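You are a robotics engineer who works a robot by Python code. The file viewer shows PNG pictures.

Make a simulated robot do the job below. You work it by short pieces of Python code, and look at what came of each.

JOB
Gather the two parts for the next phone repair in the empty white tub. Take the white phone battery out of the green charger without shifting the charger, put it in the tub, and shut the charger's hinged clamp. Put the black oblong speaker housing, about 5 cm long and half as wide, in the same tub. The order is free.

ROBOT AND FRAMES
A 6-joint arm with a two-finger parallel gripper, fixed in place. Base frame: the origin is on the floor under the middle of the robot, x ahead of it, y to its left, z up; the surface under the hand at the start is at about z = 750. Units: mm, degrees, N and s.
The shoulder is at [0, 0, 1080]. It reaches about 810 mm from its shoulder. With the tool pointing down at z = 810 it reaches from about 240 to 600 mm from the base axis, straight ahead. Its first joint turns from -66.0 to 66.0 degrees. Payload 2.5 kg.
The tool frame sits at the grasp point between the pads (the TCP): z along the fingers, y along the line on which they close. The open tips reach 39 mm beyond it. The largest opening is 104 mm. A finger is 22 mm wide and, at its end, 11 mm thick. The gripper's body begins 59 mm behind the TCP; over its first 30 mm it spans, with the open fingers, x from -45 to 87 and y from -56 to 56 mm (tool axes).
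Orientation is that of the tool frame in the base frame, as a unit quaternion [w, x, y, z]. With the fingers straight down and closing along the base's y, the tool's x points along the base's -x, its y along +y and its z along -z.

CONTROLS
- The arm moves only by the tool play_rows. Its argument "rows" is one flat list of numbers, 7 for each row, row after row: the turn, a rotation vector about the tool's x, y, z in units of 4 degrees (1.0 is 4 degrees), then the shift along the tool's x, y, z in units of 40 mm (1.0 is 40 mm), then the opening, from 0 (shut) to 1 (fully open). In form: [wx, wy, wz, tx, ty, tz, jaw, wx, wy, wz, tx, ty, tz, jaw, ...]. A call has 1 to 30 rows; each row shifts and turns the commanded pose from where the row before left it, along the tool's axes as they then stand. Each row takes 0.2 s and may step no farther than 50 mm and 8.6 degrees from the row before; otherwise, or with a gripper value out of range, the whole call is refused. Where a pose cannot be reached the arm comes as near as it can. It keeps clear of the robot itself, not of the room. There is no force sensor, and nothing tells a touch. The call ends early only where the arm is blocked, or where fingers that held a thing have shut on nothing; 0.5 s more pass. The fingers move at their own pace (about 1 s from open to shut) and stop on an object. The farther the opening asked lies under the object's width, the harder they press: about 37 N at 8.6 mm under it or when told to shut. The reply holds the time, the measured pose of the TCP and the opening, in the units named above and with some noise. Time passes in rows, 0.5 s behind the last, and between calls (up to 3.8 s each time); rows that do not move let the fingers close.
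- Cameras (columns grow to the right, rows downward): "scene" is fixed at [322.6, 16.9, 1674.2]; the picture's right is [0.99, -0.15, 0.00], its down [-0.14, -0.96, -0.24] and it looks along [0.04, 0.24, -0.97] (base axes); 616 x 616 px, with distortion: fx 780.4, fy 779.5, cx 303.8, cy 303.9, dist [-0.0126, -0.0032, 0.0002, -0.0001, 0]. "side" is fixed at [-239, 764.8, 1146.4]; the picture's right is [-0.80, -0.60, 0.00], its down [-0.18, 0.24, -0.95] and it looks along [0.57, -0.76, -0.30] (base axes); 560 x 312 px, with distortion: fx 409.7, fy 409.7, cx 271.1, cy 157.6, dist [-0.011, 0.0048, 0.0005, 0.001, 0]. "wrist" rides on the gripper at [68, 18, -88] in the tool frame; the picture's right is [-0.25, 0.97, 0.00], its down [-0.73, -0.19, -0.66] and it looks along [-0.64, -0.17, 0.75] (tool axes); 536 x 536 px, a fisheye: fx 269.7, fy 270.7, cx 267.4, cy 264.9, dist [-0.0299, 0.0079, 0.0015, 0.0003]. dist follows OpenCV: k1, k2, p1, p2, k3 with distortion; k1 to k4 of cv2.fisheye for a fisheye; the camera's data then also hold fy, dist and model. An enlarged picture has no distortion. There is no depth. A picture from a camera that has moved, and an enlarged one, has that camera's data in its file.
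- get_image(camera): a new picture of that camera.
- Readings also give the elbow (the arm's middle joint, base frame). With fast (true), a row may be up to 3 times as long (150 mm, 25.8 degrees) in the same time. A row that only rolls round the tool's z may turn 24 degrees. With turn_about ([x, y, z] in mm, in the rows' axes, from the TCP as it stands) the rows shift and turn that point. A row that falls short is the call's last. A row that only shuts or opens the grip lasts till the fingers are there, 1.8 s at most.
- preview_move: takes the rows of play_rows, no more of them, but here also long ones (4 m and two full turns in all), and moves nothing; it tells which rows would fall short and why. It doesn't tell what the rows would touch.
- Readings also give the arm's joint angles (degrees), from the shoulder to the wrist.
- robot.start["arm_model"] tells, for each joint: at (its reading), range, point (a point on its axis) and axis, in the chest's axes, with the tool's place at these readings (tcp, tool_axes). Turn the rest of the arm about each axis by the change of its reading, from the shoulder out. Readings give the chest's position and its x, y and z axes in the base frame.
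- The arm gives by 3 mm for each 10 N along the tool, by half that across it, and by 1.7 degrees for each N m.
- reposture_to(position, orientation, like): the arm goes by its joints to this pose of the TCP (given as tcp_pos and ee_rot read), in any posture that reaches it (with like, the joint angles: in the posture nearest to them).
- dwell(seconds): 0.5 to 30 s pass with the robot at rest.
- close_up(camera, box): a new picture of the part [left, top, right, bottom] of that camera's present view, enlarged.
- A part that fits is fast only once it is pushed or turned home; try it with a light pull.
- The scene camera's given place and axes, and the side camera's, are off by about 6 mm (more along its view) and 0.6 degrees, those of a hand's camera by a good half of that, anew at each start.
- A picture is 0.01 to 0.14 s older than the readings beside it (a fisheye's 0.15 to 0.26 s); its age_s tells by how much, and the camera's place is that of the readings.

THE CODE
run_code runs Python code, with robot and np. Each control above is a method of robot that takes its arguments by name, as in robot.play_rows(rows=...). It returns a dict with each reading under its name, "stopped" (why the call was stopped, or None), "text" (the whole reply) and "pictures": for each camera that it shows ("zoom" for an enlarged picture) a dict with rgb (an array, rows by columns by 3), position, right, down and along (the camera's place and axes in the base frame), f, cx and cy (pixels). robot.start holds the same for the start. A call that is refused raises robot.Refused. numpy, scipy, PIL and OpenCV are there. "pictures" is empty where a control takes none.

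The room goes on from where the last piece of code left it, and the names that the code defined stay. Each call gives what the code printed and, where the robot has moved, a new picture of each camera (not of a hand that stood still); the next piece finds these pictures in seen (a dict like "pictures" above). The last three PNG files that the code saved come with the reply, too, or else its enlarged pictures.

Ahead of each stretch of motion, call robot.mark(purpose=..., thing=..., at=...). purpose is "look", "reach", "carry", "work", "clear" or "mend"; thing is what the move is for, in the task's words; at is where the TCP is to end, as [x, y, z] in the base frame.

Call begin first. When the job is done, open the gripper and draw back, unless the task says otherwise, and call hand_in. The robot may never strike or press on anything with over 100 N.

Request:
begin()

```text
The code runs in /workdir/runs/start0.
time_s: 0.0
tcp_pos: [280.0, 351.8, 1054.4]
ee_rot: [0.0, -0.001, 1.0, 0.001]
width: 104.0
joint angles: [-51.5, 31.0, 0.0, 83.5, -21.8, 77.4, 29.6]
elbow: [121.8, 150.8, 1349.5]
chest position: [1.4, -0.8, 1080.7]
chest axes: [[1.0, -0.0002, 0.0], [0.0002, 1.0, 0.0], [0.0, 0.0, 1.0]]
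at 0 s; pictures: scene, wrist, side
```

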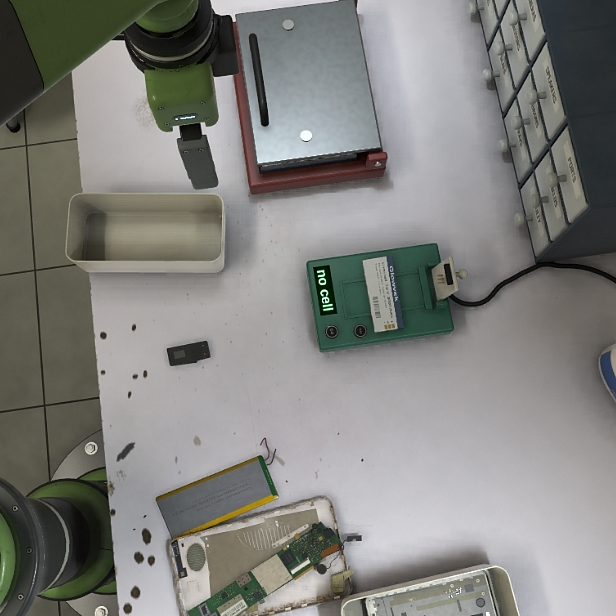

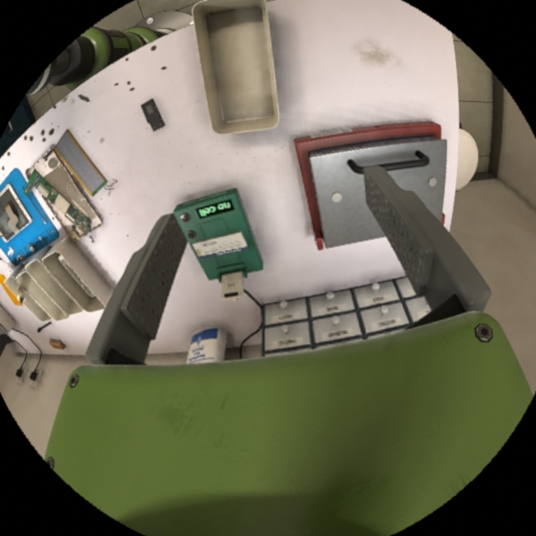

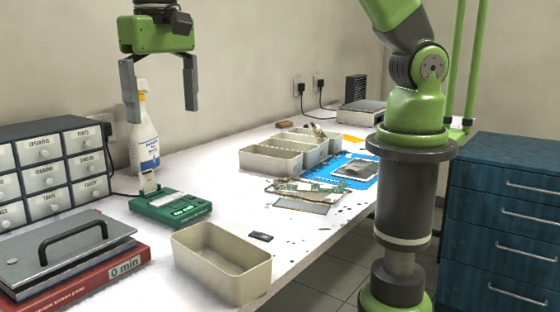

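```python
from PIL import Image
print(robot.start.keys())
print(robot.start['text'])
print(robot.start['arm_model'])
for k,v in robot.start['pictures'].items():
    print(k,{a:b for a,b in v.items() if a!='rgb'})
z1=robot.close_up(camera='scene',box=[295,215,485,375])
z2=robot.close_up(camera='side',box=[115,155,225,240])
z3=robot.close_up(camera='wrist',box=[160,175,290,305])
for z in (z1,z2,z3):
    print({a:b for a,b in z['pictures']['zoom'].items() if a!='rgb'}, z['pictures']['zoom']['rgb'].shape)
```

```text
dict_keys(['stopped', 'text', 'time_s', 'tcp_pos', 'ee_rot', 'width', 'joint angles', 'elbow', 'chest position', 'chest axes', 'pictures', 'arm_model'])
time_s: 0.0
tcp_pos: [280.0, 351.8, 1054.4]
ee_rot: [0.0, -0.001, 1.0, 0.001]
width: 104.0
joint angles: [-51.5, 31.0, 0.0, 83.5, -21.8, 77.4, 29.6]
elbow: [121.8, 150.8, 1349.5]
chest position: [1.4, -0.8, 1080.7]
chest axes: [[1.0, -0.0002, 0.0], [0.0002, 1.0, 0.0], [0.0, 0.0, 1.0]]
{'at': [-51.55, 30.95, 0.0, 83.45, -21.81, 77.44, 29.61], 'range': [[-64.0, 64.0], [-84.0, 118.0], [0.0, 0.0], [2.0, 147.0], [-164.0, 164.0], [-164.0, 164.0], [-172.0, 172.0]], 'point': [[0.0, 0.0, -115.0], [0.0, 0.0, 0.0], [31.7, 39.9, 84.9], [120.1, 151.3, 268.9], [176.1, 221.8, 258.1], [280.1, 352.7, 182.3], [280.0, 352.7, 118.3]], 'axis': [[0.0, 0.0, -1.0], [-0.7831, 0.6219, 0.0], [0.0, 0.0, 0.0], [-0.7831, 0.6219, 0.0], [0.5663, 0.7131, -0.4132], [-0.429, 0.7526, -0.4996], [-0.0006, 0.0004, -1.0]], 'slides': [False, False, False, False, False, False, False], 'tcp': [280.0, 352.8, -26.2], 'tool_axes': [[-1.0, -0.0011, 0.0006], [-0.0011, 1.0, 0.0004], [-0.0006, 0.0004, -1.0]]}
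scene {'position': array([ 322.6,   16.9, 1674.2]), 'right': array([ 0.9892, -0.1464,  0.    ]), 'down': array([-0.142 , -0.9591, -0.245 ]), 'along': array([ 0.0359,  0.2423, -0.9695]), 'f': 780.4, 'cx': 303.8, 'cy': 303.9, 'fy': 779.5, 'dist': array([-0.0126, -0.0032,  0.0002, -0.0001,  0.    ]), 'model': 'radial', 'age_s': 0.123}
wrist {'position': array([ 211.5,  370.4, 1141.5]), 'right': array([ 2.518e-01,  9.678e-01, -2.000e-04]), 'down': array([ 0.7298, -0.1897,  0.6568]), 'along': array([ 0.6357, -0.1655, -0.754 ]), 'f': 269.7, 'cx': 267.4, 'cy': 264.9, 'fy': 270.7, 'dist': array([-0.0299,  0.0079,  0.0015,  0.0003]), 'model': 'fisheye', 'age_s': 0.205}
side {'position': array([-239. ,  764.8, 1146.4]), 'right': array([-0.7995, -0.6006,  0.    ]), 'down': array([-0.1808,  0.2407, -0.9536]), 'along': array([ 0.5727, -0.7624, -0.3011]), 'f': 409.7, 'cx': 271.1, 'cy': 157.6, 'fy': 409.7, 'dist': array([-0.011 ,  0.0048,  0.0005,  0.001 ,  0.    ]), 'model': 'radial', 'age_s': 0.113}
{'position': array([ 322.6,   16.9, 1674.2]), 'right': array([ 0.9892, -0.1464,  0.    ]), 'down': array([-0.142 , -0.9591, -0.245 ]), 'along': array([ 0.0359,  0.2423, -0.9695]), 'f': 2528.6, 'cx': 28.3, 'cy': 336.9, 'age_s': 0.123} (616, 616, 3)
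{'position': array([-239. ,  764.8, 1146.4]), 'right': array([-0.7995, -0.6006,  0.    ]), 'down': array([-0.1808,  0.2407, -0.9536]), 'along': array([ 0.5727, -0.7624, -0.3011]), 'f': 1499.2, 'cx': 650.7, 'cy': 9.6, 'age_s': 0.113} (312, 560, 3)
{'position': array([ 211.5,  370.4, 1141.5]), 'right': array([ 2.518e-01,  9.678e-01, -2.000e-04]), 'down': array([ 0.7298, -0.1897,  0.6568]), 'along': array([ 0.6357, -0.1655, -0.754 ]), 'f': 1011.8, 'cx': 447.2, 'cy': 374.1, 'age_s': 0.205} (536, 536, 3)
at 0 s; pictures: 002_zoom.png, 003_zoom.png, 004_zoom.png
```

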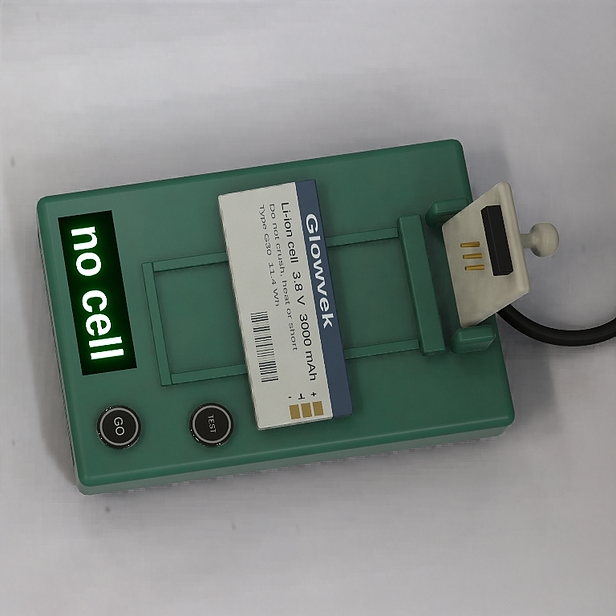

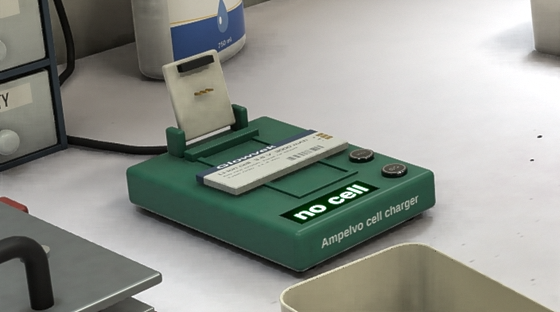

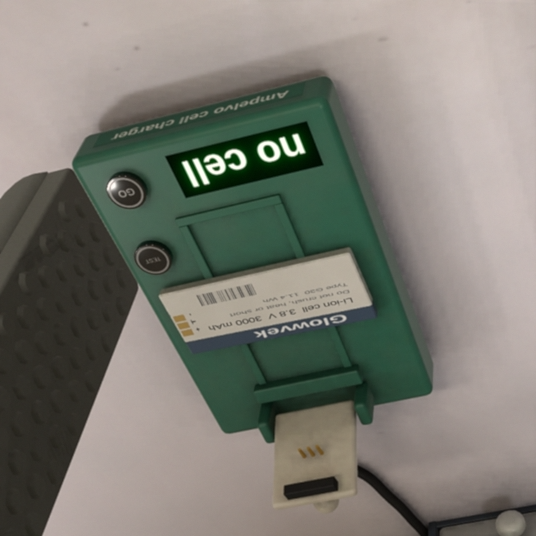

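```python
import cv2
from scipy.spatial.transform import Rotation as Rot
def ray(c,u,v):
    if 'dist' in c:
        K=np.array([[c['f'],0,c['cx']],[0,c.get('fy',c['f']),c['cy']],[0,0,1.]])
        p=np.array([[[u,v]]],float)
        if c['model']=='fisheye': q=cv2.fisheye.undistortPoints(p,K,np.array(c['dist']))[0,0]
        else: q=cv2.undistortPoints(p,K,np.array(c['dist']))[0,0]
    else: q=[(u-c['cx'])/c['f'],(v-c['cy'])/c['f']]
    d=np.array(c['right'])*q[0]+np.array(c['down'])*q[1]+np.array(c['along'])
    return np.array(c['position'],float),d/np.linalg.norm(d)
def onz(c,u,v,z):
    o,d=ray(c,u,v); return o+d*(z-o[2])/d[2]
def tri(*obs):
    A=np.zeros((3,3));b=np.zeros(3);rs=[]
    for c,u,v in obs:
        o,d=ray(c,u,v);M=np.eye(3)-np.outer(d,d);A+=M;b+=M@o;rs.append((o,M))
    p=np.linalg.solve(A,b)
    return p,[float(np.linalg.norm(M@(p-o))) for o,M in rs]
def proj(c,P):
    d=np.array(P,float)-c['position']
    x=np.array([d@c['right'],d@c['down'],d@c['along']])
    if 'dist' in c:
        K=np.array([[c['f'],0,c['cx']],[0,c.get('fy',c['f']),c['cy']],[0,0,1.]])
        if c['model']=='fisheye': return cv2.fisheye.projectPoints(x.reshape(1,1,3),np.zeros(3),np.zeros(3),K,np.array(c['dist']))[0].ravel()
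        return cv2.projectPoints(x.reshape(1,1,3),np.zeros(3),np.zeros(3),K,np.array(c['dist']))[0].ravel()
    return np.array([c['cx']+c['f']*x[0]/x[2],c['cy']+c['f']*x[1]/x[2]])
np.set_printoptions(precision=2,suppress=True)
def cu(cam,box): return robot.close_up(camera=cam,box=box)['pictures']['zoom']
Z1,Z2,Z3=[z['pictures']['zoom'] for z in (z1,z2,z3)]
A1=cu('scene',[415,245,480,310])
A2=cu('side',[125,163,185,203])
A3=cu('side',[140,182,205,218])
```

```text
at 0 s; pictures: 005_zoom.png, 006_zoom.png, 007_zoom.png
```

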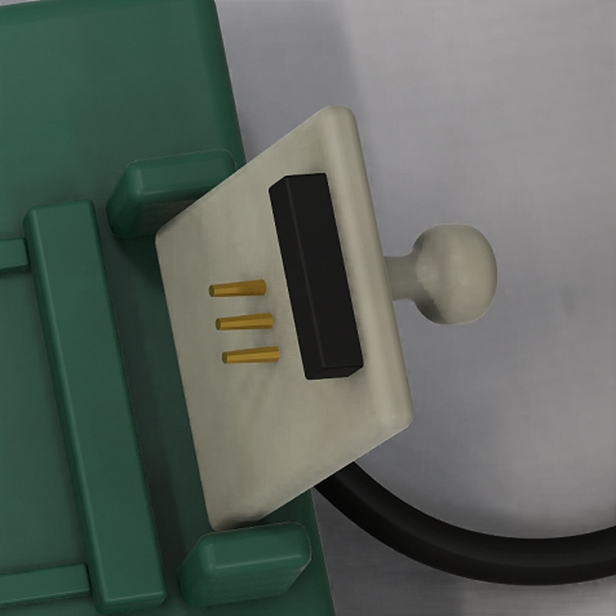

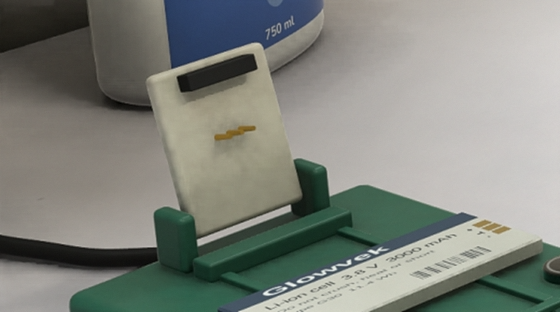

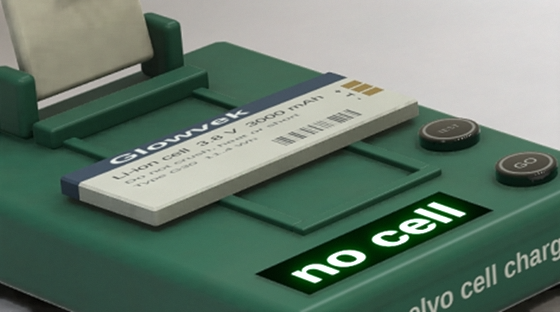

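```python
B1=cu('scene',[155,320,225,390])
B2=cu('side',[235,222,290,252])
B3=cu('wrist',[123,85,183,145])
```

```text
at 0 s; pictures: 008_zoom.png, 009_zoom.png, 010_zoom.png
```

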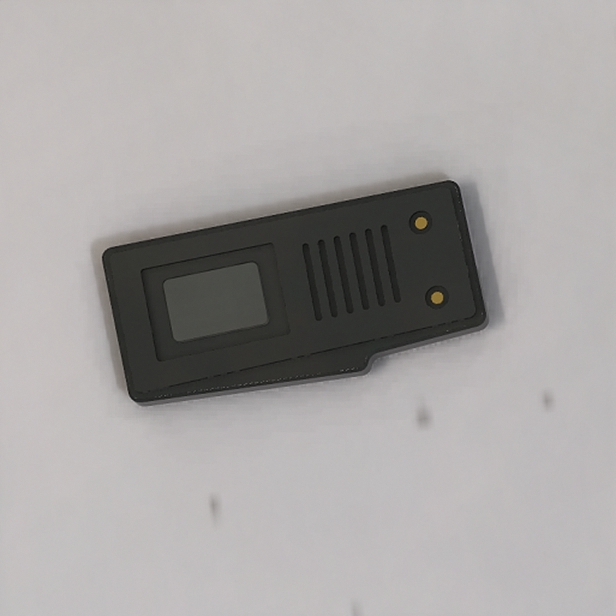

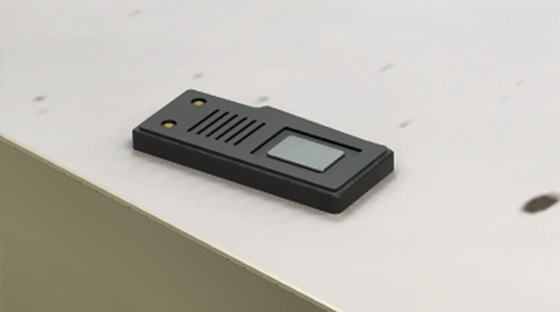

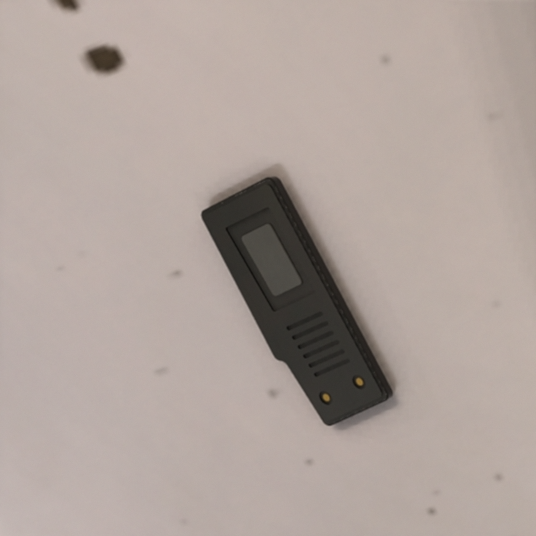

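```python
C1=cu('scene',[55,145,235,325])
C2=cu('side',[150,212,300,312])
C3=cu('wrist',[165,0,305,140])
```

```text
at 0 s; pictures: 011_zoom.png, 012_zoom.png, 013_zoom.png
```

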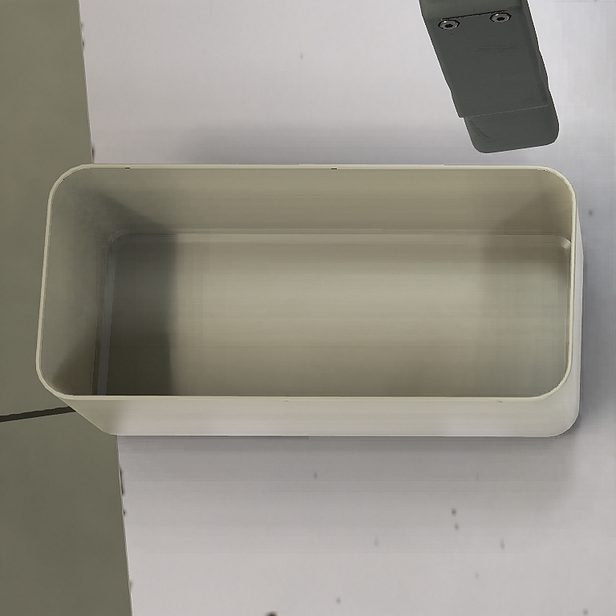

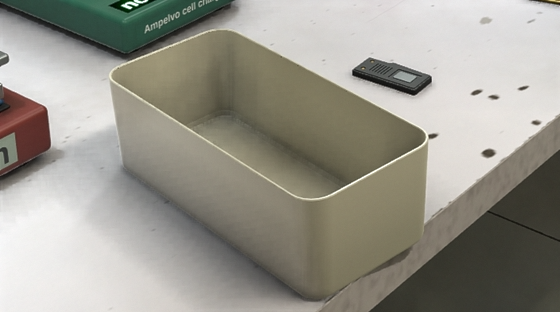

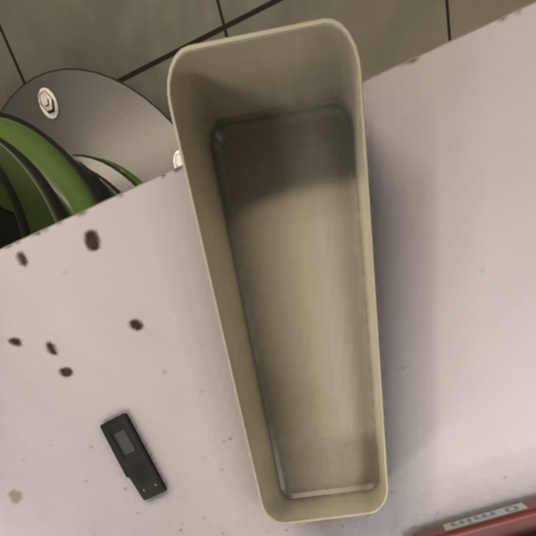

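```python
D1=cu('scene',[215,0,415,200])
D2=cu('side',[0,200,170,312])
D3=cu('wrist',[290,105,450,265])
```

```text
at 0 s; pictures: 014_zoom.png, 015_zoom.png, 016_zoom.png
```

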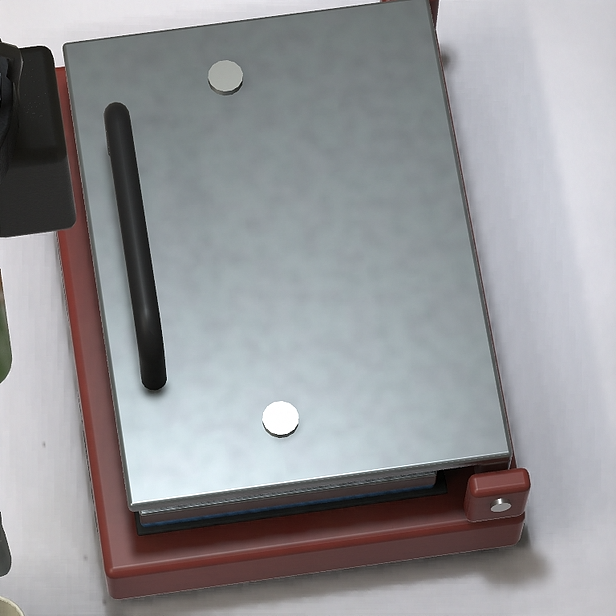

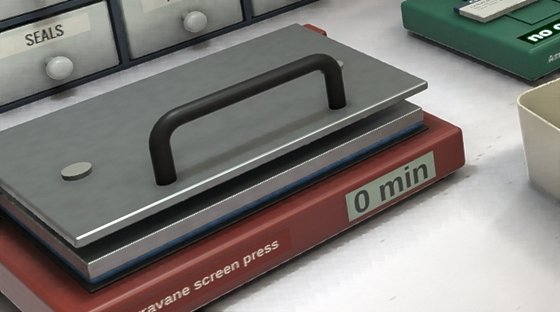

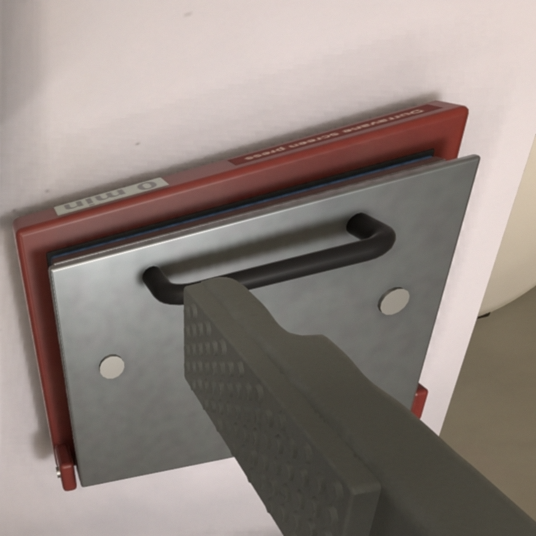

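```python
pts={
'h1':[(B1,421,223),(B2,168.5,124.5),(B3,359,382)],
'h2':[(B1,437,298),(B2,199.5,103),(B3,325.5,398)],
'hp':[(B1,216,302),(B2,306,153),(B3,271.5,260)],
'go':[(Z1,118,426),(Z2,395,168),(Z3,126,191)],
'test':[(Z1,211,424),(Z2,362,154),(Z3,152,258)],
'b1':[(Z1,217,194),(A3,156,210),(Z3,350,251)],
'b2':[(Z1,315,179),(A3,62,178),(Z3,378,316)],
'b3':[(Z1,352,413),(A3,331,72),(Z3,193,354)],
'b4':[(Z1,257,428),(A3,419,100),(Z3,159,294)],
's1':[(D1,225.5,76),(D2,76,169),(D3,395,302)],
's2':[(D1,280,418),(D3,111,367.5)],
'p1':[(D1,63,44),(D2,75,240),(D3,480,157)],
'p2':[(D1,130,504),(D2,428,81),(D3,51,268)],
'sp1':[(C2,488.5,153),(C3,92,240),(robot.start['pictures']['scene'],103,335)],
'sp2':[(C3,136,325),(robot.start['pictures']['scene'],133.5,327)],
'sp3':[(C2,476,92),(C3,66,372),(robot.start['pictures']['scene'],145,374)],
}
for k,o in pts.items(): print(k,*tri(*o))
E1=cu('scene',[160,115,240,195])
E2=cu('side',[85,45,235,130])
```

```text
h1 [230.14 208.3  761.66] [3.7558905089846846, 3.4310059845427596, 4.371163238274354]
h2 [231.06 197.81 761.59] [3.7105934518277977, 3.5028577801258245, 4.358952992544499]
hp [201.7  201.62 761.65] [3.7104499955853325, 3.3588157647821286, 4.369823559258594]
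go [380.91 197.21 789.17] [3.816247563792961, 3.4011824970434614, 3.47491637158967]
test [413.76 193.07 788.51] [4.015435209619383, 3.3482882210367557, 3.613683549059278]
b1 [429.48 275.67 791.56] [5.073285881298055, 3.761219285761519, 3.9425987848547277]
b2 [465.79 276.35 790.61] [5.152509501611559, 3.7763735117078627, 3.693794321773638]
b3 [464.23 189.37 791.38] [3.639096430872947, 3.349191771655687, 3.4213492870048743]
b4 [429.73 189.03 791.52] [3.5339353495513883, 3.1296764022369494, 3.303963006559097]
s1 [386.58 575.45 823.47] [8.685899097160684, 4.862425091755606, 5.275116623745833]
s2 [383.12 421.86 838.57] [4.779590132420127, 4.7795901324203705]
p1 [324.3  601.52 819.99] [9.005038594682274, 4.708349440174885, 5.7090871287372265]
p2 [323.33 399.78 822.31] [6.777777087567765, 4.015631907511249, 4.935405392388633]
sp1 [113.75 238.38 757.8 ] [3.2896281175483075, 5.371200772615172, 4.6733363451585275]
sp2 [154.56 243.62 773.56] [1.8583167133541623, 1.8583167133541258]
sp3 [158.81 185.07 757.71] [3.07311069307512, 4.597418868462682, 3.623688673422857]
at 0 s; pictures: 017_zoom.png, 018_zoom.png
```

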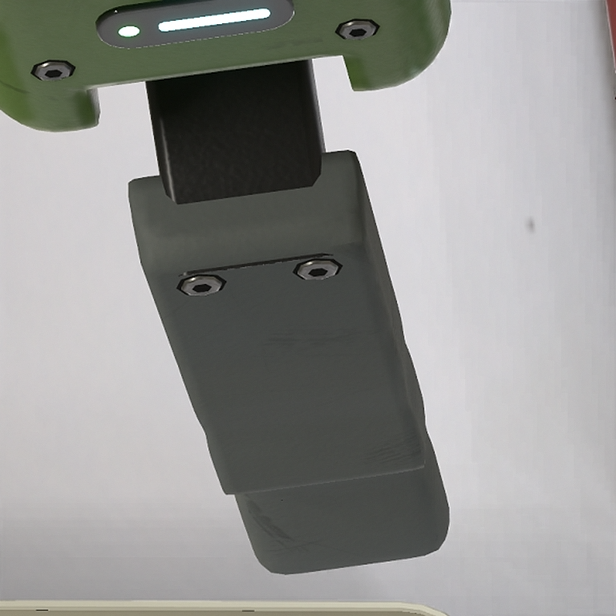

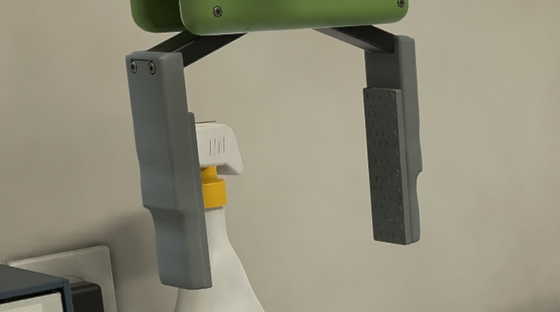

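```python
def Rq(q): return Rot.from_quat([q[1],q[2],q[3],q[0]]).as_matrix()
P0=np.array(robot.start['tcp_pos']);R0=Rq(robot.start['ee_rot'])
W0=robot.start['pictures']['wrist']
for y in (-63,-52,52,63):
    for x in (-11,11):
        P=P0+R0@[x,y,39]
        print(x,y,P,'E1',proj(E1,P),'E2',proj(E2,P),'W',proj(W0,P),'D3',proj(D3,P),'Z3',proj(Z3,P))
F1=cu('wrist',[70,200,230,380])
F2=cu('wrist',[330,150,510,330])
F3=cu('side',[105,0,215,70])
```

```text
-11 -63 [ 291.13  288.9  1015.27] E1 [501.23 644.62] E2 [394.66 231.66] W [172.47 249.78] D3 [-271.3   488.45] Z3 [ 73.68 314.81]
11 -63 [ 269.13  288.86 1015.27] E1 [315.24 670.67] E2 [427.34 236.94] W [156.5  221.02] D3 [-315.51  419.03] Z3 [ -1.12 197.36]
-11 -52 [ 291.1  299.9 1015.3] E1 [489.66 558.21] E2 [377.01 235.12] W [187.68 245.92] D3 [-233.47  480.11] Z3 [137.67 300.69]
11 -52 [ 269.1   299.86 1015.3 ] E1 [304.35 584.06] E2 [409.77 240.52] W [172.19 216.06] D3 [-274.57  408.97] Z3 [ 68.14 180.35]
-11 52 [ 290.9  403.9 1015.5] E1 [ 384.36 -227.95] E2 [186.5  272.48] W [362.25 208.32] D3 [173.64 390.29] Z3 [826.37 148.74]
11 52 [ 268.9   403.86 1015.5 ] E1 [ 205.27 -203.84] E2 [219.6  279.37] W [359.1  172.16] D3 [172.  299.3] Z3 [823.61  -5.18]
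-11 63 [ 290.87  414.9  1015.53] E1 [ 373.64 -307.97] E2 [163.44 277.  ] W [380.41 205.1 ] D3 [222.73 379.46] Z3 [909.42 130.42]
11 63 [ 268.87  414.86 1015.53] E1 [ 195.19 -284.04] E2 [196.53 284.08] W [378.67 169.14] D3 [226.6  285.89] Z3 [915.97 -27.86]
at 0 s; pictures: 019_zoom.png, 020_zoom.png, 021_zoom.png
```

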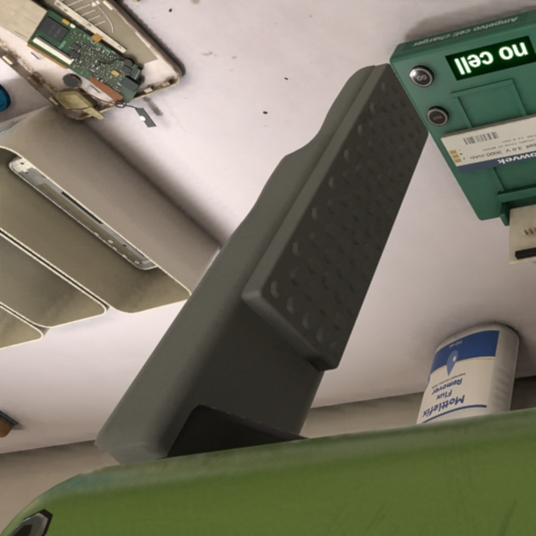

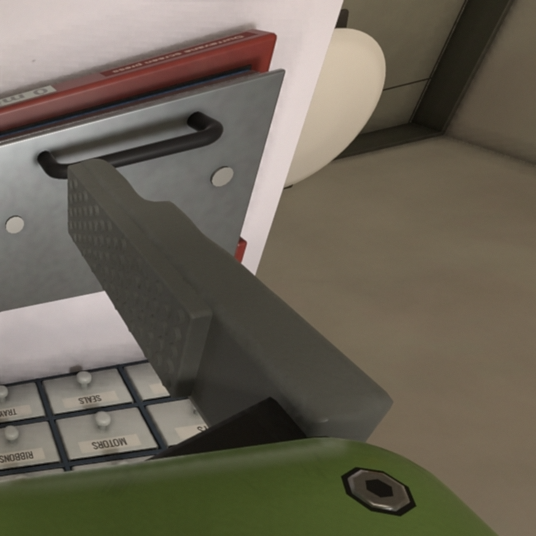

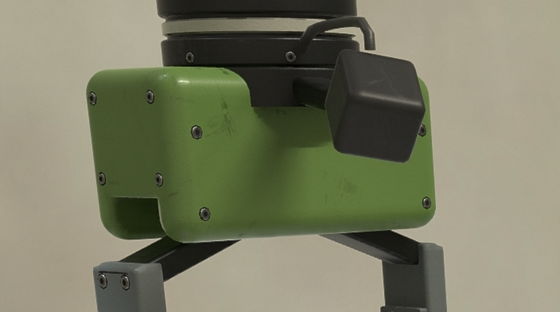

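```python
from scipy.optimize import least_squares
S0=robot.start['pictures']['scene'];SD0=robot.start['pictures']['side']
def tag(c,name,R=None):
    c['name']=name
    if R is not None: c['Rt']=R
    return c
for c in (S0,Z1,A1,B1,C1,D1,E1): tag(c,'scene')
for c in (SD0,Z2,A2,A3,B2,C2,D2,E2,F3): tag(c,'side')
for c in (W0,Z3,B3,C3,D3,F1,F2): tag(c,'wrist',R0)
CAL=np.zeros(18);IDX={'scene':0,'side':6,'wrist':12}
def cor(c,cal=None):
    cal=CAL if cal is None else cal
    p=cal[IDX[c['name']]:IDX[c['name']]+6]
    Rt=c.get('Rt',np.eye(3))
    dR=Rot.from_rotvec(Rt@np.radians(p[3:])).as_matrix()
    d=dict(c);d['position']=c['position']+Rt@p[:3]
    for k in('right','down','along'): d[k]=dR@c[k]
    return d
def T(*obs): return tri(*[(cor(c),u,v) for c,u,v in obs])
def OZ(c,u,v,z): return onz(cor(c),u,v,z)
def PR(c,P): return proj(cor(c),P)
known=[(E1,352,566,P0+R0@[0,-62,39],1.2),
(E2,390,242.5,P0+R0@[0,-52,39],1),(E2,177,288,P0+R0@[0,62,39],1),
(D3,184,287,P0+R0@[10.5,52,39],1),(D3,184,375,P0+R0@[-10.5,52,39],1),
(Z3,72,169,P0+R0@[10.5,-52,39],1),(Z3,140,285,P0+R0@[-10.5,-52,39],1)]
level=[['sp1','sp3'],['b1','b2','b3','b4'],['p1','p2'],['h1','h2']]
def resid(cal):
    r=[]
    sig=np.array([5,5,5,.5,.5,.5]*2+[2.5,2.5,2.5,.3,.3,.3]);r+=list(cal/sig)
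    Ps={}
    for k,o in pts.items():
        oo=[(cor(c,cal),u,v) for c,u,v in o];P,_=tri(*oo);Ps[k]=P
        for c,u,v in oo:
            o_,d=ray(c,u,v);s=np.hypot(0.4,np.linalg.norm(P-o_)/c['f']*0.8)
            r+=list(np.cross(d,P-o_)/s)
    for c,u,v,P,s in known:
        o_,d=ray(cor(c,cal),u,v);r+=list(np.cross(d,P-o_)/s)
    for g in level:
        z=np.array([Ps[k][2] for k in g]);r+=list((z-z.mean())/0.7)
    return np.array(r)
def BA():
    global CAL
    s=least_squares(resid,CAL);CAL=s.x
    print('cost',s.cost,len(s.fun));print(CAL.reshape(3,6));print(np.sqrt(np.diag(np.linalg.inv(s.jac.T@s.jac))).reshape(3,6))
    for k,o in pts.items():
        p,e=T(*o);print(k,p,np.array(e))
BA()
```

```text
cost 8.34073734552865 187
[[ 1.95 -1.56 -3.68 -0.65 -0.22  0.06]
 [ 1.22 -2.38  1.45  0.37 -0.35 -0.15]
 [-2.1  -1.98 -0.23 -0.06 -0.06  0.07]]
[[3.26 2.75 3.34 0.19 0.24 0.2 ]
 [2.93 2.59 2.42 0.17 0.22 0.2 ]
 [0.8  0.75 0.82 0.17 0.21 0.2 ]]
h1 [235.35 200.1  755.43] [0.06 0.09 0.05]
h2 [236.27 189.49 755.33] [0.07 0.06 0.1 ]
hp [206.61 193.37 755.29] [0.07 0.04 0.09]
go [387.32 189.07 784.32] [0.14 0.06 0.1 ]
test [420.37 184.97 783.93] [0.22 0.13 0.33]
b1 [436.01 268.42 787.52] [0.18 0.17 0.11]
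b2 [472.43 269.18 786.92] [0.18 0.31 0.3 ]
b3 [471.04 181.39 787.32] [0.44 0.15 0.42]
b4 [436.39 180.94 787.14] [0.31 0.23 0.09]
s1 [391.51 569.37 821.87] [0.2  0.09 0.19]
s2 [391.03 418.76 823.01] [0.17 0.17]
p1 [329.29 595.41 818.14] [0.36 0.23 0.31]
p2 [328.85 393.5  818.74] [0.63 0.38 0.37]
sp1 [117.87 230.61 751.28] [0.16 0.12 0.14]
sp2 [155.39 235.02 752.28] [0.17 0.17]
sp3 [163.26 176.68 751.12] [0.17 0.08 0.24]
at 0 s; pictures: none, as the robot has not moved
```

```python
rim1=[(100,164),(530,166),(577,200),(570,365),(520,401),(80,400),(36,360),(49,205)]
rim2=[(110,75),(160,50),(215,29),(330,77),(428,137),(370,174),(310,201),(200,143)]
rim3=[(190,44),(325,18),(361,70),(387,490),(365,515),(290,522),(260,490),(167,90)]
for z in (805,810,815):
    print(z)
    for c,r in ((C1,rim1),(C2,rim2),(C3,rim3)): print([tuple(np.round(OZ(c,u,v,z)[:2]).astype(int).tolist()) for u,v in r])
print('floor')
for u,v in [(125,230),(555,233),(108,250),(95,390),(130,436),(540,437),(580,400),(583,260)]: print(OZ(C1,u,v,752))
for u,v in [(225,118),(335,103),(211,140),(353,125),(280,490),(378,480),(295,500),(368,491)]: print('w',OZ(C3,u,v,752))
print('display',T((Z1,58,217),(A3,302,299),(Z3,305,121)),T((Z1,82,376),(A3,494,207),(Z3,164,155)),T((Z1,112,209),(A3,255,273),(Z3,323,167)),T((Z1,137,368),(A3,440,192),(Z3,185,197)))
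print('rail',T((Z1,142,264),(A3,303,230),(Z3,279,196)),T((Z1,161,384),(A3,441,170),(Z3,176,219)))
G1=cu('wrist',[208,258,258,308])
G2=cu('side',[132,166,166,196])
```

```text
805
[(122, 392), (269, 370), (284, 356), (274, 297), (256, 287), (109, 308), (95, 325), (104, 380)]
[(285, 360), (285, 323), (279, 285), (184, 290), (103, 308), (105, 352), (114, 385), (192, 380)]
[(95, 324), (104, 380), (119, 392), (274, 368), (284, 350), (276, 299), (253, 287), (102, 309)]
810
[(124, 390), (270, 368), (284, 354), (275, 295), (256, 285), (110, 307), (97, 323), (105, 378)]
[(277, 366), (277, 330), (271, 292), (178, 297), (98, 315), (100, 358), (109, 391), (186, 386)]
[(97, 325), (105, 380), (120, 391), (273, 368), (283, 350), (275, 300), (252, 288), (104, 310)]
815
[(125, 388), (270, 366), (284, 352), (275, 294), (257, 283), (111, 305), (98, 321), (106, 376)]
[(270, 372), (270, 336), (264, 299), (172, 304), (93, 321), (95, 364), (104, 396), (180, 391)]
[(98, 325), (107, 380), (122, 391), (272, 368), (282, 351), (274, 301), (251, 289), (106, 310)]
floor
[117.04 388.47 752.  ]
[271.98 364.85 752.  ]
[110.29 381.66 752.  ]
[101.38 329.23 752.  ]
[112.38 310.28 752.  ]
[257.41 288.83 752.  ]
[273.26 300.48 752.  ]
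[280.82 353.05 752.  ]
w [ 99.76 323.79 752.  ]
w [109.82 380.01 752.  ]
w [104.11 313.59 752.  ]
w [118.5  387.09 752.  ]
w [262.66 288.73 752.  ]
w [275.23 362.56 752.  ]
w [271.86 297.42 752.  ]
w [280.29 353.48 752.  ]
display (array([378.37, 270.02, 780.67]), [0.44390657873181816, 1.3834850764050404, 1.3390324575516324]) (array([377.56, 209.83, 782.03]), [0.2236355842221714, 0.38933492546430265, 0.35875520623746315]) (array([397.97, 269.61, 781.85]), [0.39519415474375763, 0.3781611263706651, 0.539573899189536]) (array([397.66, 209.79, 781.13]), [0.11211395583143664, 0.1603708487374954, 0.26822979950423465])
rail (array([405.71, 247.68, 782.66]), [0.2641002195951157, 0.16591241702023554, 0.25849845231675656]) (array([405.32, 202.41, 782.69]), [0.09005822453425531, 0.10556274698515276, 0.15481121610252283])
at 0 s; pictures: 022_zoom.png, 023_zoom.png
```

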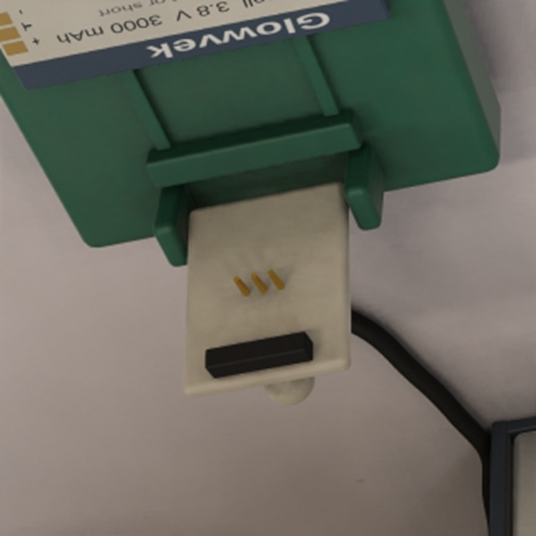

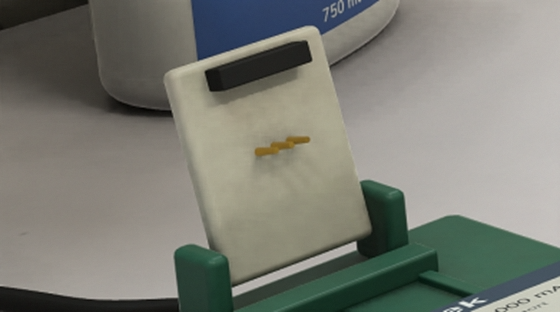

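```python
tag(G1,'wrist',R0);tag(G2,'side')
cl={'top+y':[(A1,325,108),(G2,174,72),(G1,350,363)],'top-y':[(A1,392,427),(G2,317,27),(G1,186,390)],
'bot+y':[(A1,156,238),(G1,342,184)],'bot-y':[(A1,212,528),(G2,372,233),(G1,191,211)],
'knob':[(A1,455,274),(G1,289,381)],'pin+':[(A1,212,290),(G2,278,150),(G1,273,273)],'pin-':[(A1,225,357),(G2,309,139),(G1,238,279)],
'post+':[(A1,180,172),(G2,200,252),(G1,369,208)],'post-':[(A1,255,545),(G2,382,186),(G1,170,245)],
'pad+':[(A1,285,177),(G2,219,73),(G1,307,337)],'bar':[(A1,28,212),(G1,351,114)],'bar2':[(A1,92,203),(G1,359,138)]}
for k,o in cl.items():
    p,e=T(*o);print(k,p,np.array(e))
def Rdown(yaw=0,tilt=None):
    R=Rot.from_euler('z',yaw,degrees=True).as_matrix()@np.diag([-1.,1,-1])
    if tilt is not None: R=Rot.from_rotvec(np.radians(tilt)).as_matrix()@R
    return R
def rows_from(P,R,poses):
    rows=[]
    for p,r,w in poses:
        rv=np.degrees(Rot.from_matrix(R.T@r).as_rotvec())/4
        t=R.T@(np.array(p)-P)/40
        rows+= [*rv,*t,float(np.clip(w/104,0,1))];P,R=np.array(p,float),r
    return [float(x) for x in rows]
for yaw in (81.6,-98.4,-8.4):
    r=robot.preview_move(rows=rows_from(P0,R0,[([454,225,900],Rdown(0),104),([454,225,830],Rdown(0),104),([454,225,900],Rdown(0),104),([190,339,900],Rdown(yaw),104),([190,339,800],Rdown(yaw),104),([190,339,900],Rdown(yaw),104),([217,194,900],Rdown(yaw+10),104),([217,194,800],Rdown(yaw+10),104)]))
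    print(yaw,r['text'])
```

```text
top+y [527.32 244.56 837.07] [0.35 0.3  0.65]
top-y [527.98 205.39 836.1 ] [0.35 0.25 0.12]
bot+y [514.67 243.72 790.84] [0.39 0.39]
bot-y [514.71 206.   789.91] [0.21 0.33 0.46]
knob [541.19 224.79 826.32] [0.08 0.08]
pin+ [514.32 229.26 817.18] [0.14 0.27 0.39]
pin- [514.3  220.84 817.14] [0.11 0.18 0.27]
post+ [517.33 249.78 798.54] [0.45 0.31 0.64]
post- [516.95 200.92 798.91] [0.66 0.28 0.39]
pad+ [520.78 237.17 835.21] [0.49 0.81 1.14]
bar [500.46 250.67 783.85] [0.26 0.26]
bar2 [508.35 250.4  783.93] [0.59 0.59]
81.6 every row is in reach
-98.4 every row is in reach
-8.4 every row is in reach
at 0 s; pictures: scene, wrist, side
```

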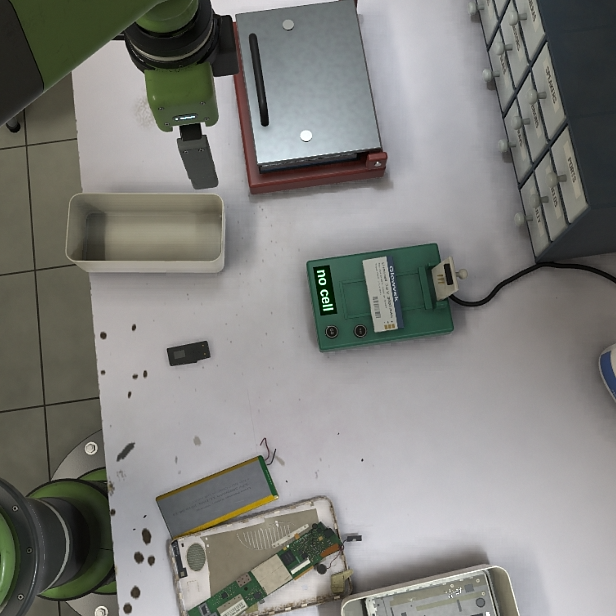

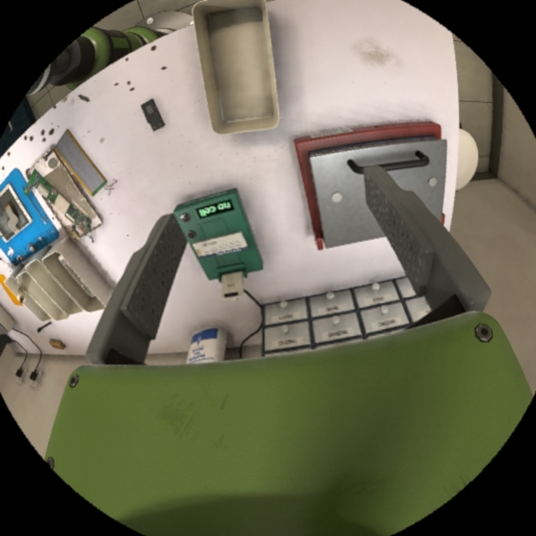

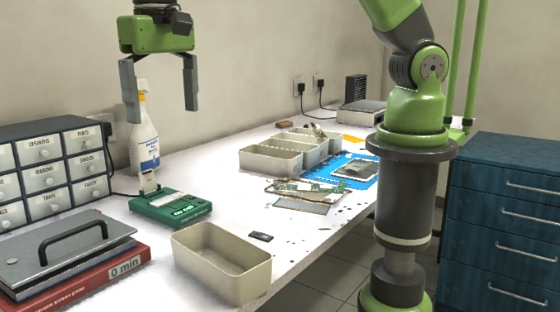

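```python
from scipy.spatial.transform import Slerp
from math import comb
CP,CR,CW=P0.copy(),R0.copy(),104.
def bez(ctrl,R1=None,w1=None,v=170,wmax=35,rspan=(0,1),wspan=(0,1),start=None,n=None):
    p0,r0,w0=start if start else (CP,CR,CW)
    R1=r0 if R1 is None else R1; w1=w0 if w1 is None else w1
    c=np.array([p0]+list(ctrl),float);m=len(c)-1
    t=np.linspace(0,1,400);B=sum(comb(m,i)*(t**i*(1-t)**(m-i))[:,None]*c[i] for i in range(m+1))
    s=np.r_[0,np.cumsum(np.linalg.norm(np.diff(B,axis=0),axis=1))];L=s[-1]
    ang=np.degrees(Rot.from_matrix(r0.T@R1).magnitude())
    if n is None: n=int(max(2,np.ceil(max(L/v,ang/wmax/(rspan[1]-rspan[0]))*1.3/0.2)))
    tt=np.linspace(0,1,401);vel=np.minimum(1,np.minimum(tt,1-tt)/0.23);U=np.cumsum(vel);U/=U[-1]
    sl=Slerp([0,1],Rot.from_matrix([r0,R1]));out=[]
    for i in range(1,n+1):
        u=np.interp(i/n,tt,U)
        p=np.array([np.interp(u*L,s,B[:,k]) for k in range(3)])
        f=lambda sp:float(np.clip((u-sp[0])/(sp[1]-sp[0]),0,1))
        out.append((p,sl(f(rspan)).as_matrix(),w0+(w1-w0)*f(wspan)))
    return out
def play(poses):
    global CP,CR,CW,LAST,MP,MR
    r=robot.play_rows(rows=rows_from(CP,CR,poses));LAST=r
    CP,CR,CW=np.array(poses[-1][0],float),poses[-1][1],poses[-1][2]
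    MP=np.array(r['tcp_pos']);MR=Rq(r['ee_rot'])
    print(r['text']);print('stopped',r['stopped'],'dP',MP-CP,'dR',np.degrees(Rot.from_matrix(MR@CR.T).as_rotvec()))
    return r
def wz(box): return tag(cu('wrist',box),'wrist',MR)
def sz(box): return tag(cu('side',box),'side')
def cz(box): return tag(cu('scene',box),'scene')
robot.mark(purpose='reach',thing='white phone battery',at=[454,225,830])
ps=bez([[400,265,1000],[454,225,930],[454,225,862]],Rdown(0),98,v=200)
print(len(ps));play(ps)
```

```text
10
time_s: 2.5
tcp_pos: [453.3, 224.5, 861.1]
ee_rot: [-0.003, -0.002, 1.0, 0.0]
width: 96.9
joint angles: [-26.4, 57.3, 0.0, 76.1, -14.2, 54.5, 11.6]
elbow: [261.0, 130.2, 1234.9]
joints allow a turn about the tool's z of: [160.0, -180.0]
chest position: [1.4, -0.8, 1080.7]
chest axes: [[1.0, 0.0, 0.0], [0.0, 1.0, 0.0], [0.0, 0.0, 1.0]]
stopped None dP [-0.7 -0.5 -0.9] dR [-0.    0.34  0.23]
at 2 s; pictures: scene, wrist, side
```

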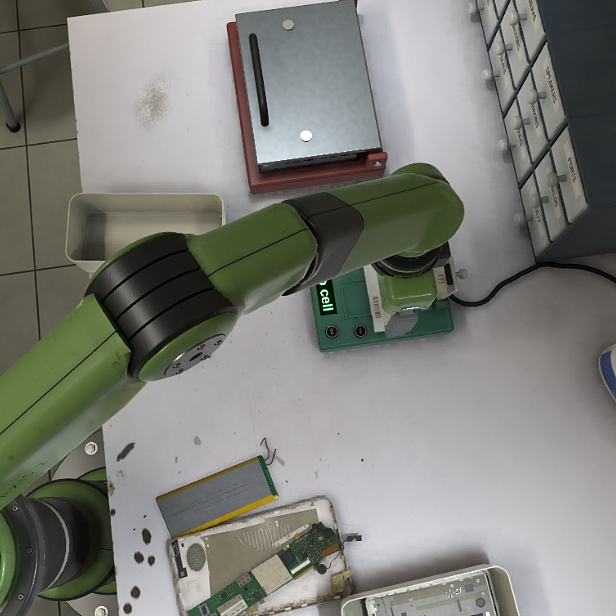

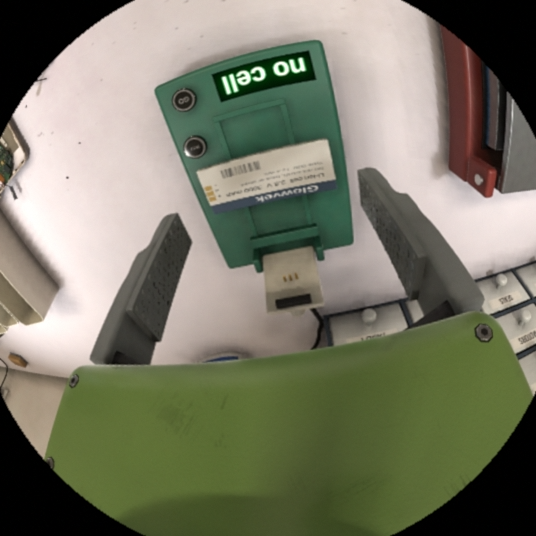

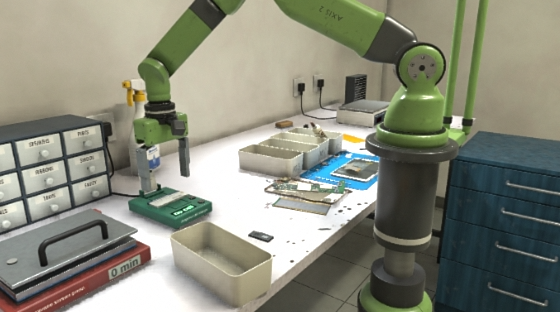

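```python
P1,R1=MP.copy(),MR.copy()
H1=wz([160,60,350,250])
H2=wz([140,100,400,360])
H3=sz([115,125,225,225])
```

```text
at 2 s; pictures: 030_zoom.png, 031_zoom.png, 032_zoom.png
```

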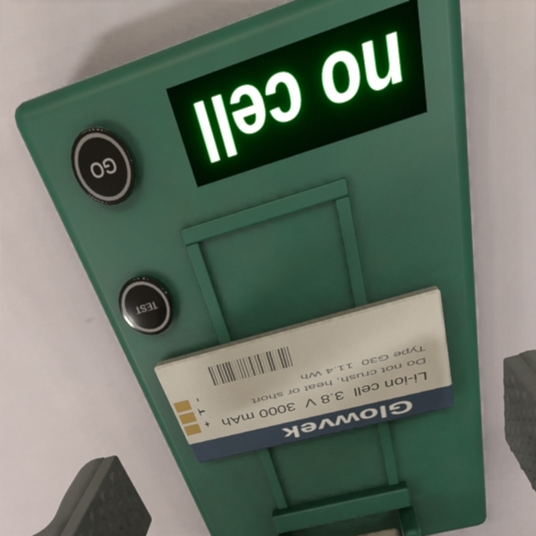

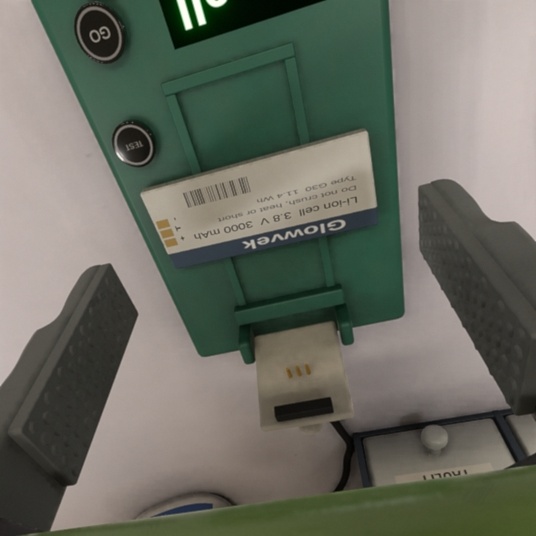

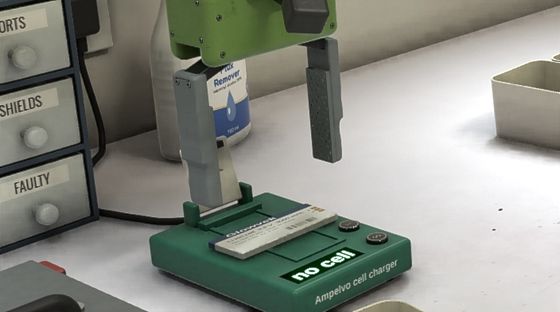

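```python
I1=wz([70,200,230,380])
I2=wz([330,150,510,330])
I3=wz([235,215,345,325])
```

```text
at 2 s; pictures: 033_zoom.png, 034_zoom.png, 035_zoom.png
```

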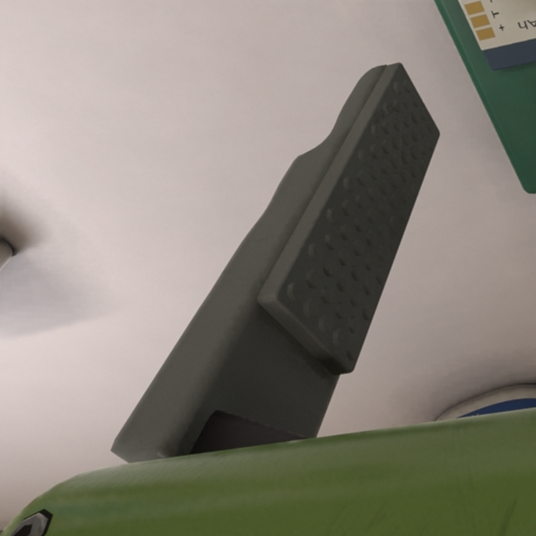

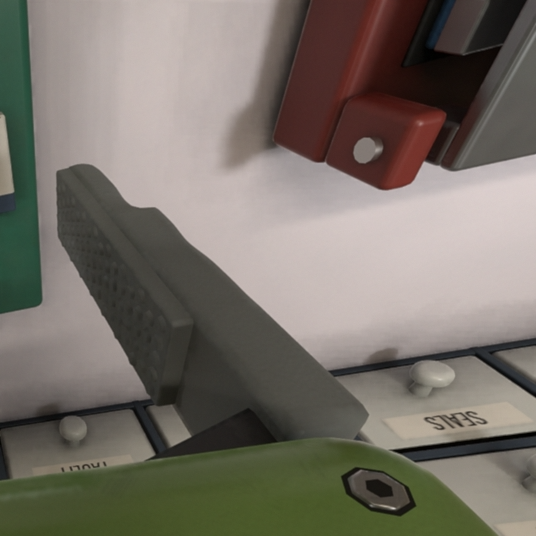

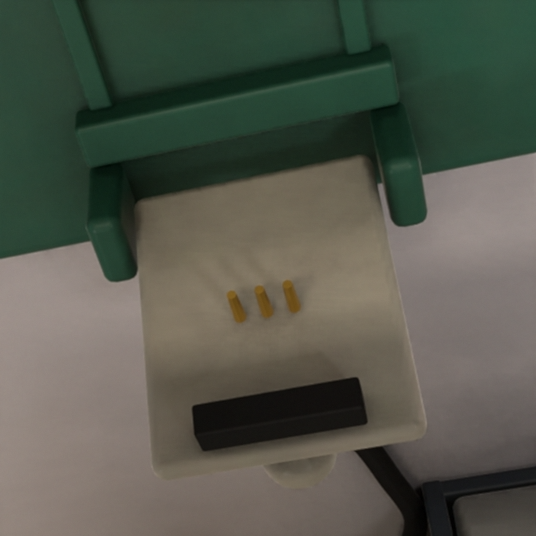

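```python
def toolpt(c,u,v,P,R,y):
    o,d=ray(cor(c),u,v);o=R.T@(o-P);d=R.T@d
    return o+d*(y-o[1])/d[1]
for (c,P,R,y,l) in [(F1,P0,R0,-52,[(388,63),(334,367)]),(I1,P1,R1,-48.5,[(400,63),(353,371),(440,133)]),(F2,P0,R0,52,[(68,168),(68,233),(192,320),(170,392)]),(I2,P1,R1,48.5,[(56,172),(57,235),(175,326),(157,404)])]:
    print(y,[toolpt(c,u,v,P,R,y) for u,v in l])
pts['go'].append((H1,102.5,169));pts['test'].append((H1,145,307))
pts['b1'].append((H1,440,290));pts['b2'].append((H1,454,407));pts['b3'].append((H1,198,463));pts['b4'].append((H1,154,367))
pts['d2']=[(Z1,82,376),(A3,494,207),(Z3,164,155),(H1,166,89)]
pts['d3']=[(Z1,112,209),(A3,255,273),(Z3,323,167),(H1,427,111)]
pts['d4']=[(Z1,137,368),(A3,440,192),(Z3,185,197),(H1,198,187)]
pts['pin+']=cl['pin+']+[(I3,288,284)];pts['pin-']=cl['pin-']+[(I3,232,295)]
BA()
for (c,P,R,y,l) in [(F1,P0,R0,-52,[(388,63),(334,367)]),(I1,P1,R1,-48.5,[(400,63),(353,371),(440,133)]),(F2,P0,R0,52,[(68,168),(68,233),(192,320),(170,392)]),(I2,P1,R1,48.5,[(56,172),(57,235),(175,326),(157,404)])]:
    print(y,[toolpt(c,u,v,P,R,y) for u,v in l])
print(toolpt(H3,323,160,P1,R1,-48.5),toolpt(E2,390,242.5,P0,R0,-52))
print(toolpt(H3,201,205.5,P1,R1,58.5),toolpt(E2,177,288,P0,R0,62))
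J1=sz([130,130,200,200])
```

```text
-52 [array([ 11.18, -52.  ,  37.43]), array([ -9.16, -52.  , -30.72])]
-48.5 [array([ 11.62, -48.5 ,  32.81]), array([ -8.77, -48.5 , -34.37]), array([ -9.16, -48.5 ,  33.15])]
52 [array([11.09, 52.  , 36.45]), array([-9.62, 52.  , 36.81]), array([ 11.21,  52.  , -31.58]), array([ -8.48,  52.  , -29.97])]
48.5 [array([10.03, 48.5 , 35.56]), array([-10.61,  48.5 ,  36.14]), array([ 10.81,  48.5 , -34.17]), array([-10.18,  48.5 , -33.4 ])]
cost 15.829612135622467 265
[[ 2.95 -2.33 -0.46 -0.74 -0.04 -0.15]
 [ 0.27  0.61  4.    0.39 -0.12 -0.3 ]
 [-2.88 -1.47 -0.72 -0.01  0.24  0.28]]
[[3.15 2.47 1.75 0.17 0.2  0.14]
 [1.85 1.96 1.65 0.15 0.15 0.15]
 [0.63 0.52 0.73 0.12 0.1  0.13]]
h1 [233.67 199.25 753.94] [0.05 0.08 0.03]
h2 [234.56 188.59 753.84] [0.07 0.06 0.09]
hp [204.76 192.58 753.93] [0.08 0.06 0.1 ]
go [386.67 187.6  782.24] [0.17 0.1  0.23 0.31]
test [419.72 183.42 781.81] [0.24 0.18 0.31 0.15]
b1 [435.93 267.15 785.22] [0.23 0.21 0.32 0.39]
b2 [472.43 267.92 784.59] [0.12 0.37 0.42 0.28]
b3 [470.63 179.7  784.98] [0.42 0.16 0.4  0.07]
b4 [435.79 179.37 784.96] [0.31 0.28 0.12 0.07]
s1 [392.14 569.75 820.03] [0.18 0.12 0.1 ]
s2 [391.18 418.57 821.06] [0.17 0.17]
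p1 [329.71 596.1  816.52] [0.35 0.25 0.27]
p2 [328.54 393.31 817.23] [0.65 0.46 0.38]
sp1 [115.68 230.3  750.28] [0.21 0.08 0.17]
sp2 [153.41 234.62 751.04] [0.14 0.14]
sp3 [161.11 175.95 749.94] [0.17 0.07 0.22]
d2 [376.78 208.7  780.05] [0.34 0.37 0.38 0.3 ]
d3 [397.22 268.66 779.96] [0.32 0.38 0.59 0.42]
d4 [396.88 208.61 779.12] [0.18 0.12 0.3  0.26]
pin+ [514.36 227.67 814.71] [0.04 0.13 0.43 0.3 ]
pin- [514.32 219.21 814.7 ] [0.03 0.05 0.28 0.23]
-52 [array([ 11.12, -52.  ,  37.51]), array([ -9.62, -52.  , -30.73])]
-48.5 [array([ 11.52, -48.5 ,  32.92]), array([ -9.26, -48.5 , -34.37]), array([ -9.24, -48.5 ,  33.22])]
52 [array([11.13, 52.  , 35.57]), array([-9.62, 52.  , 36.3 ]), array([ 11.01,  52.  , -32.17]), array([ -8.68,  52.  , -30.36])]
48.5 [array([10.11, 48.5 , 34.64]), array([-10.58,  48.5 ,  35.61]), array([ 10.64,  48.5 , -34.79]), array([-10.35,  48.5 , -33.79])]
[  0.79 -48.5   38.53] [  0.77 -52.    39.25]
[-1.89 58.5  39.58] [-0.94 62.   39.67]
at 2 s; pictures: 036_zoom.png
```

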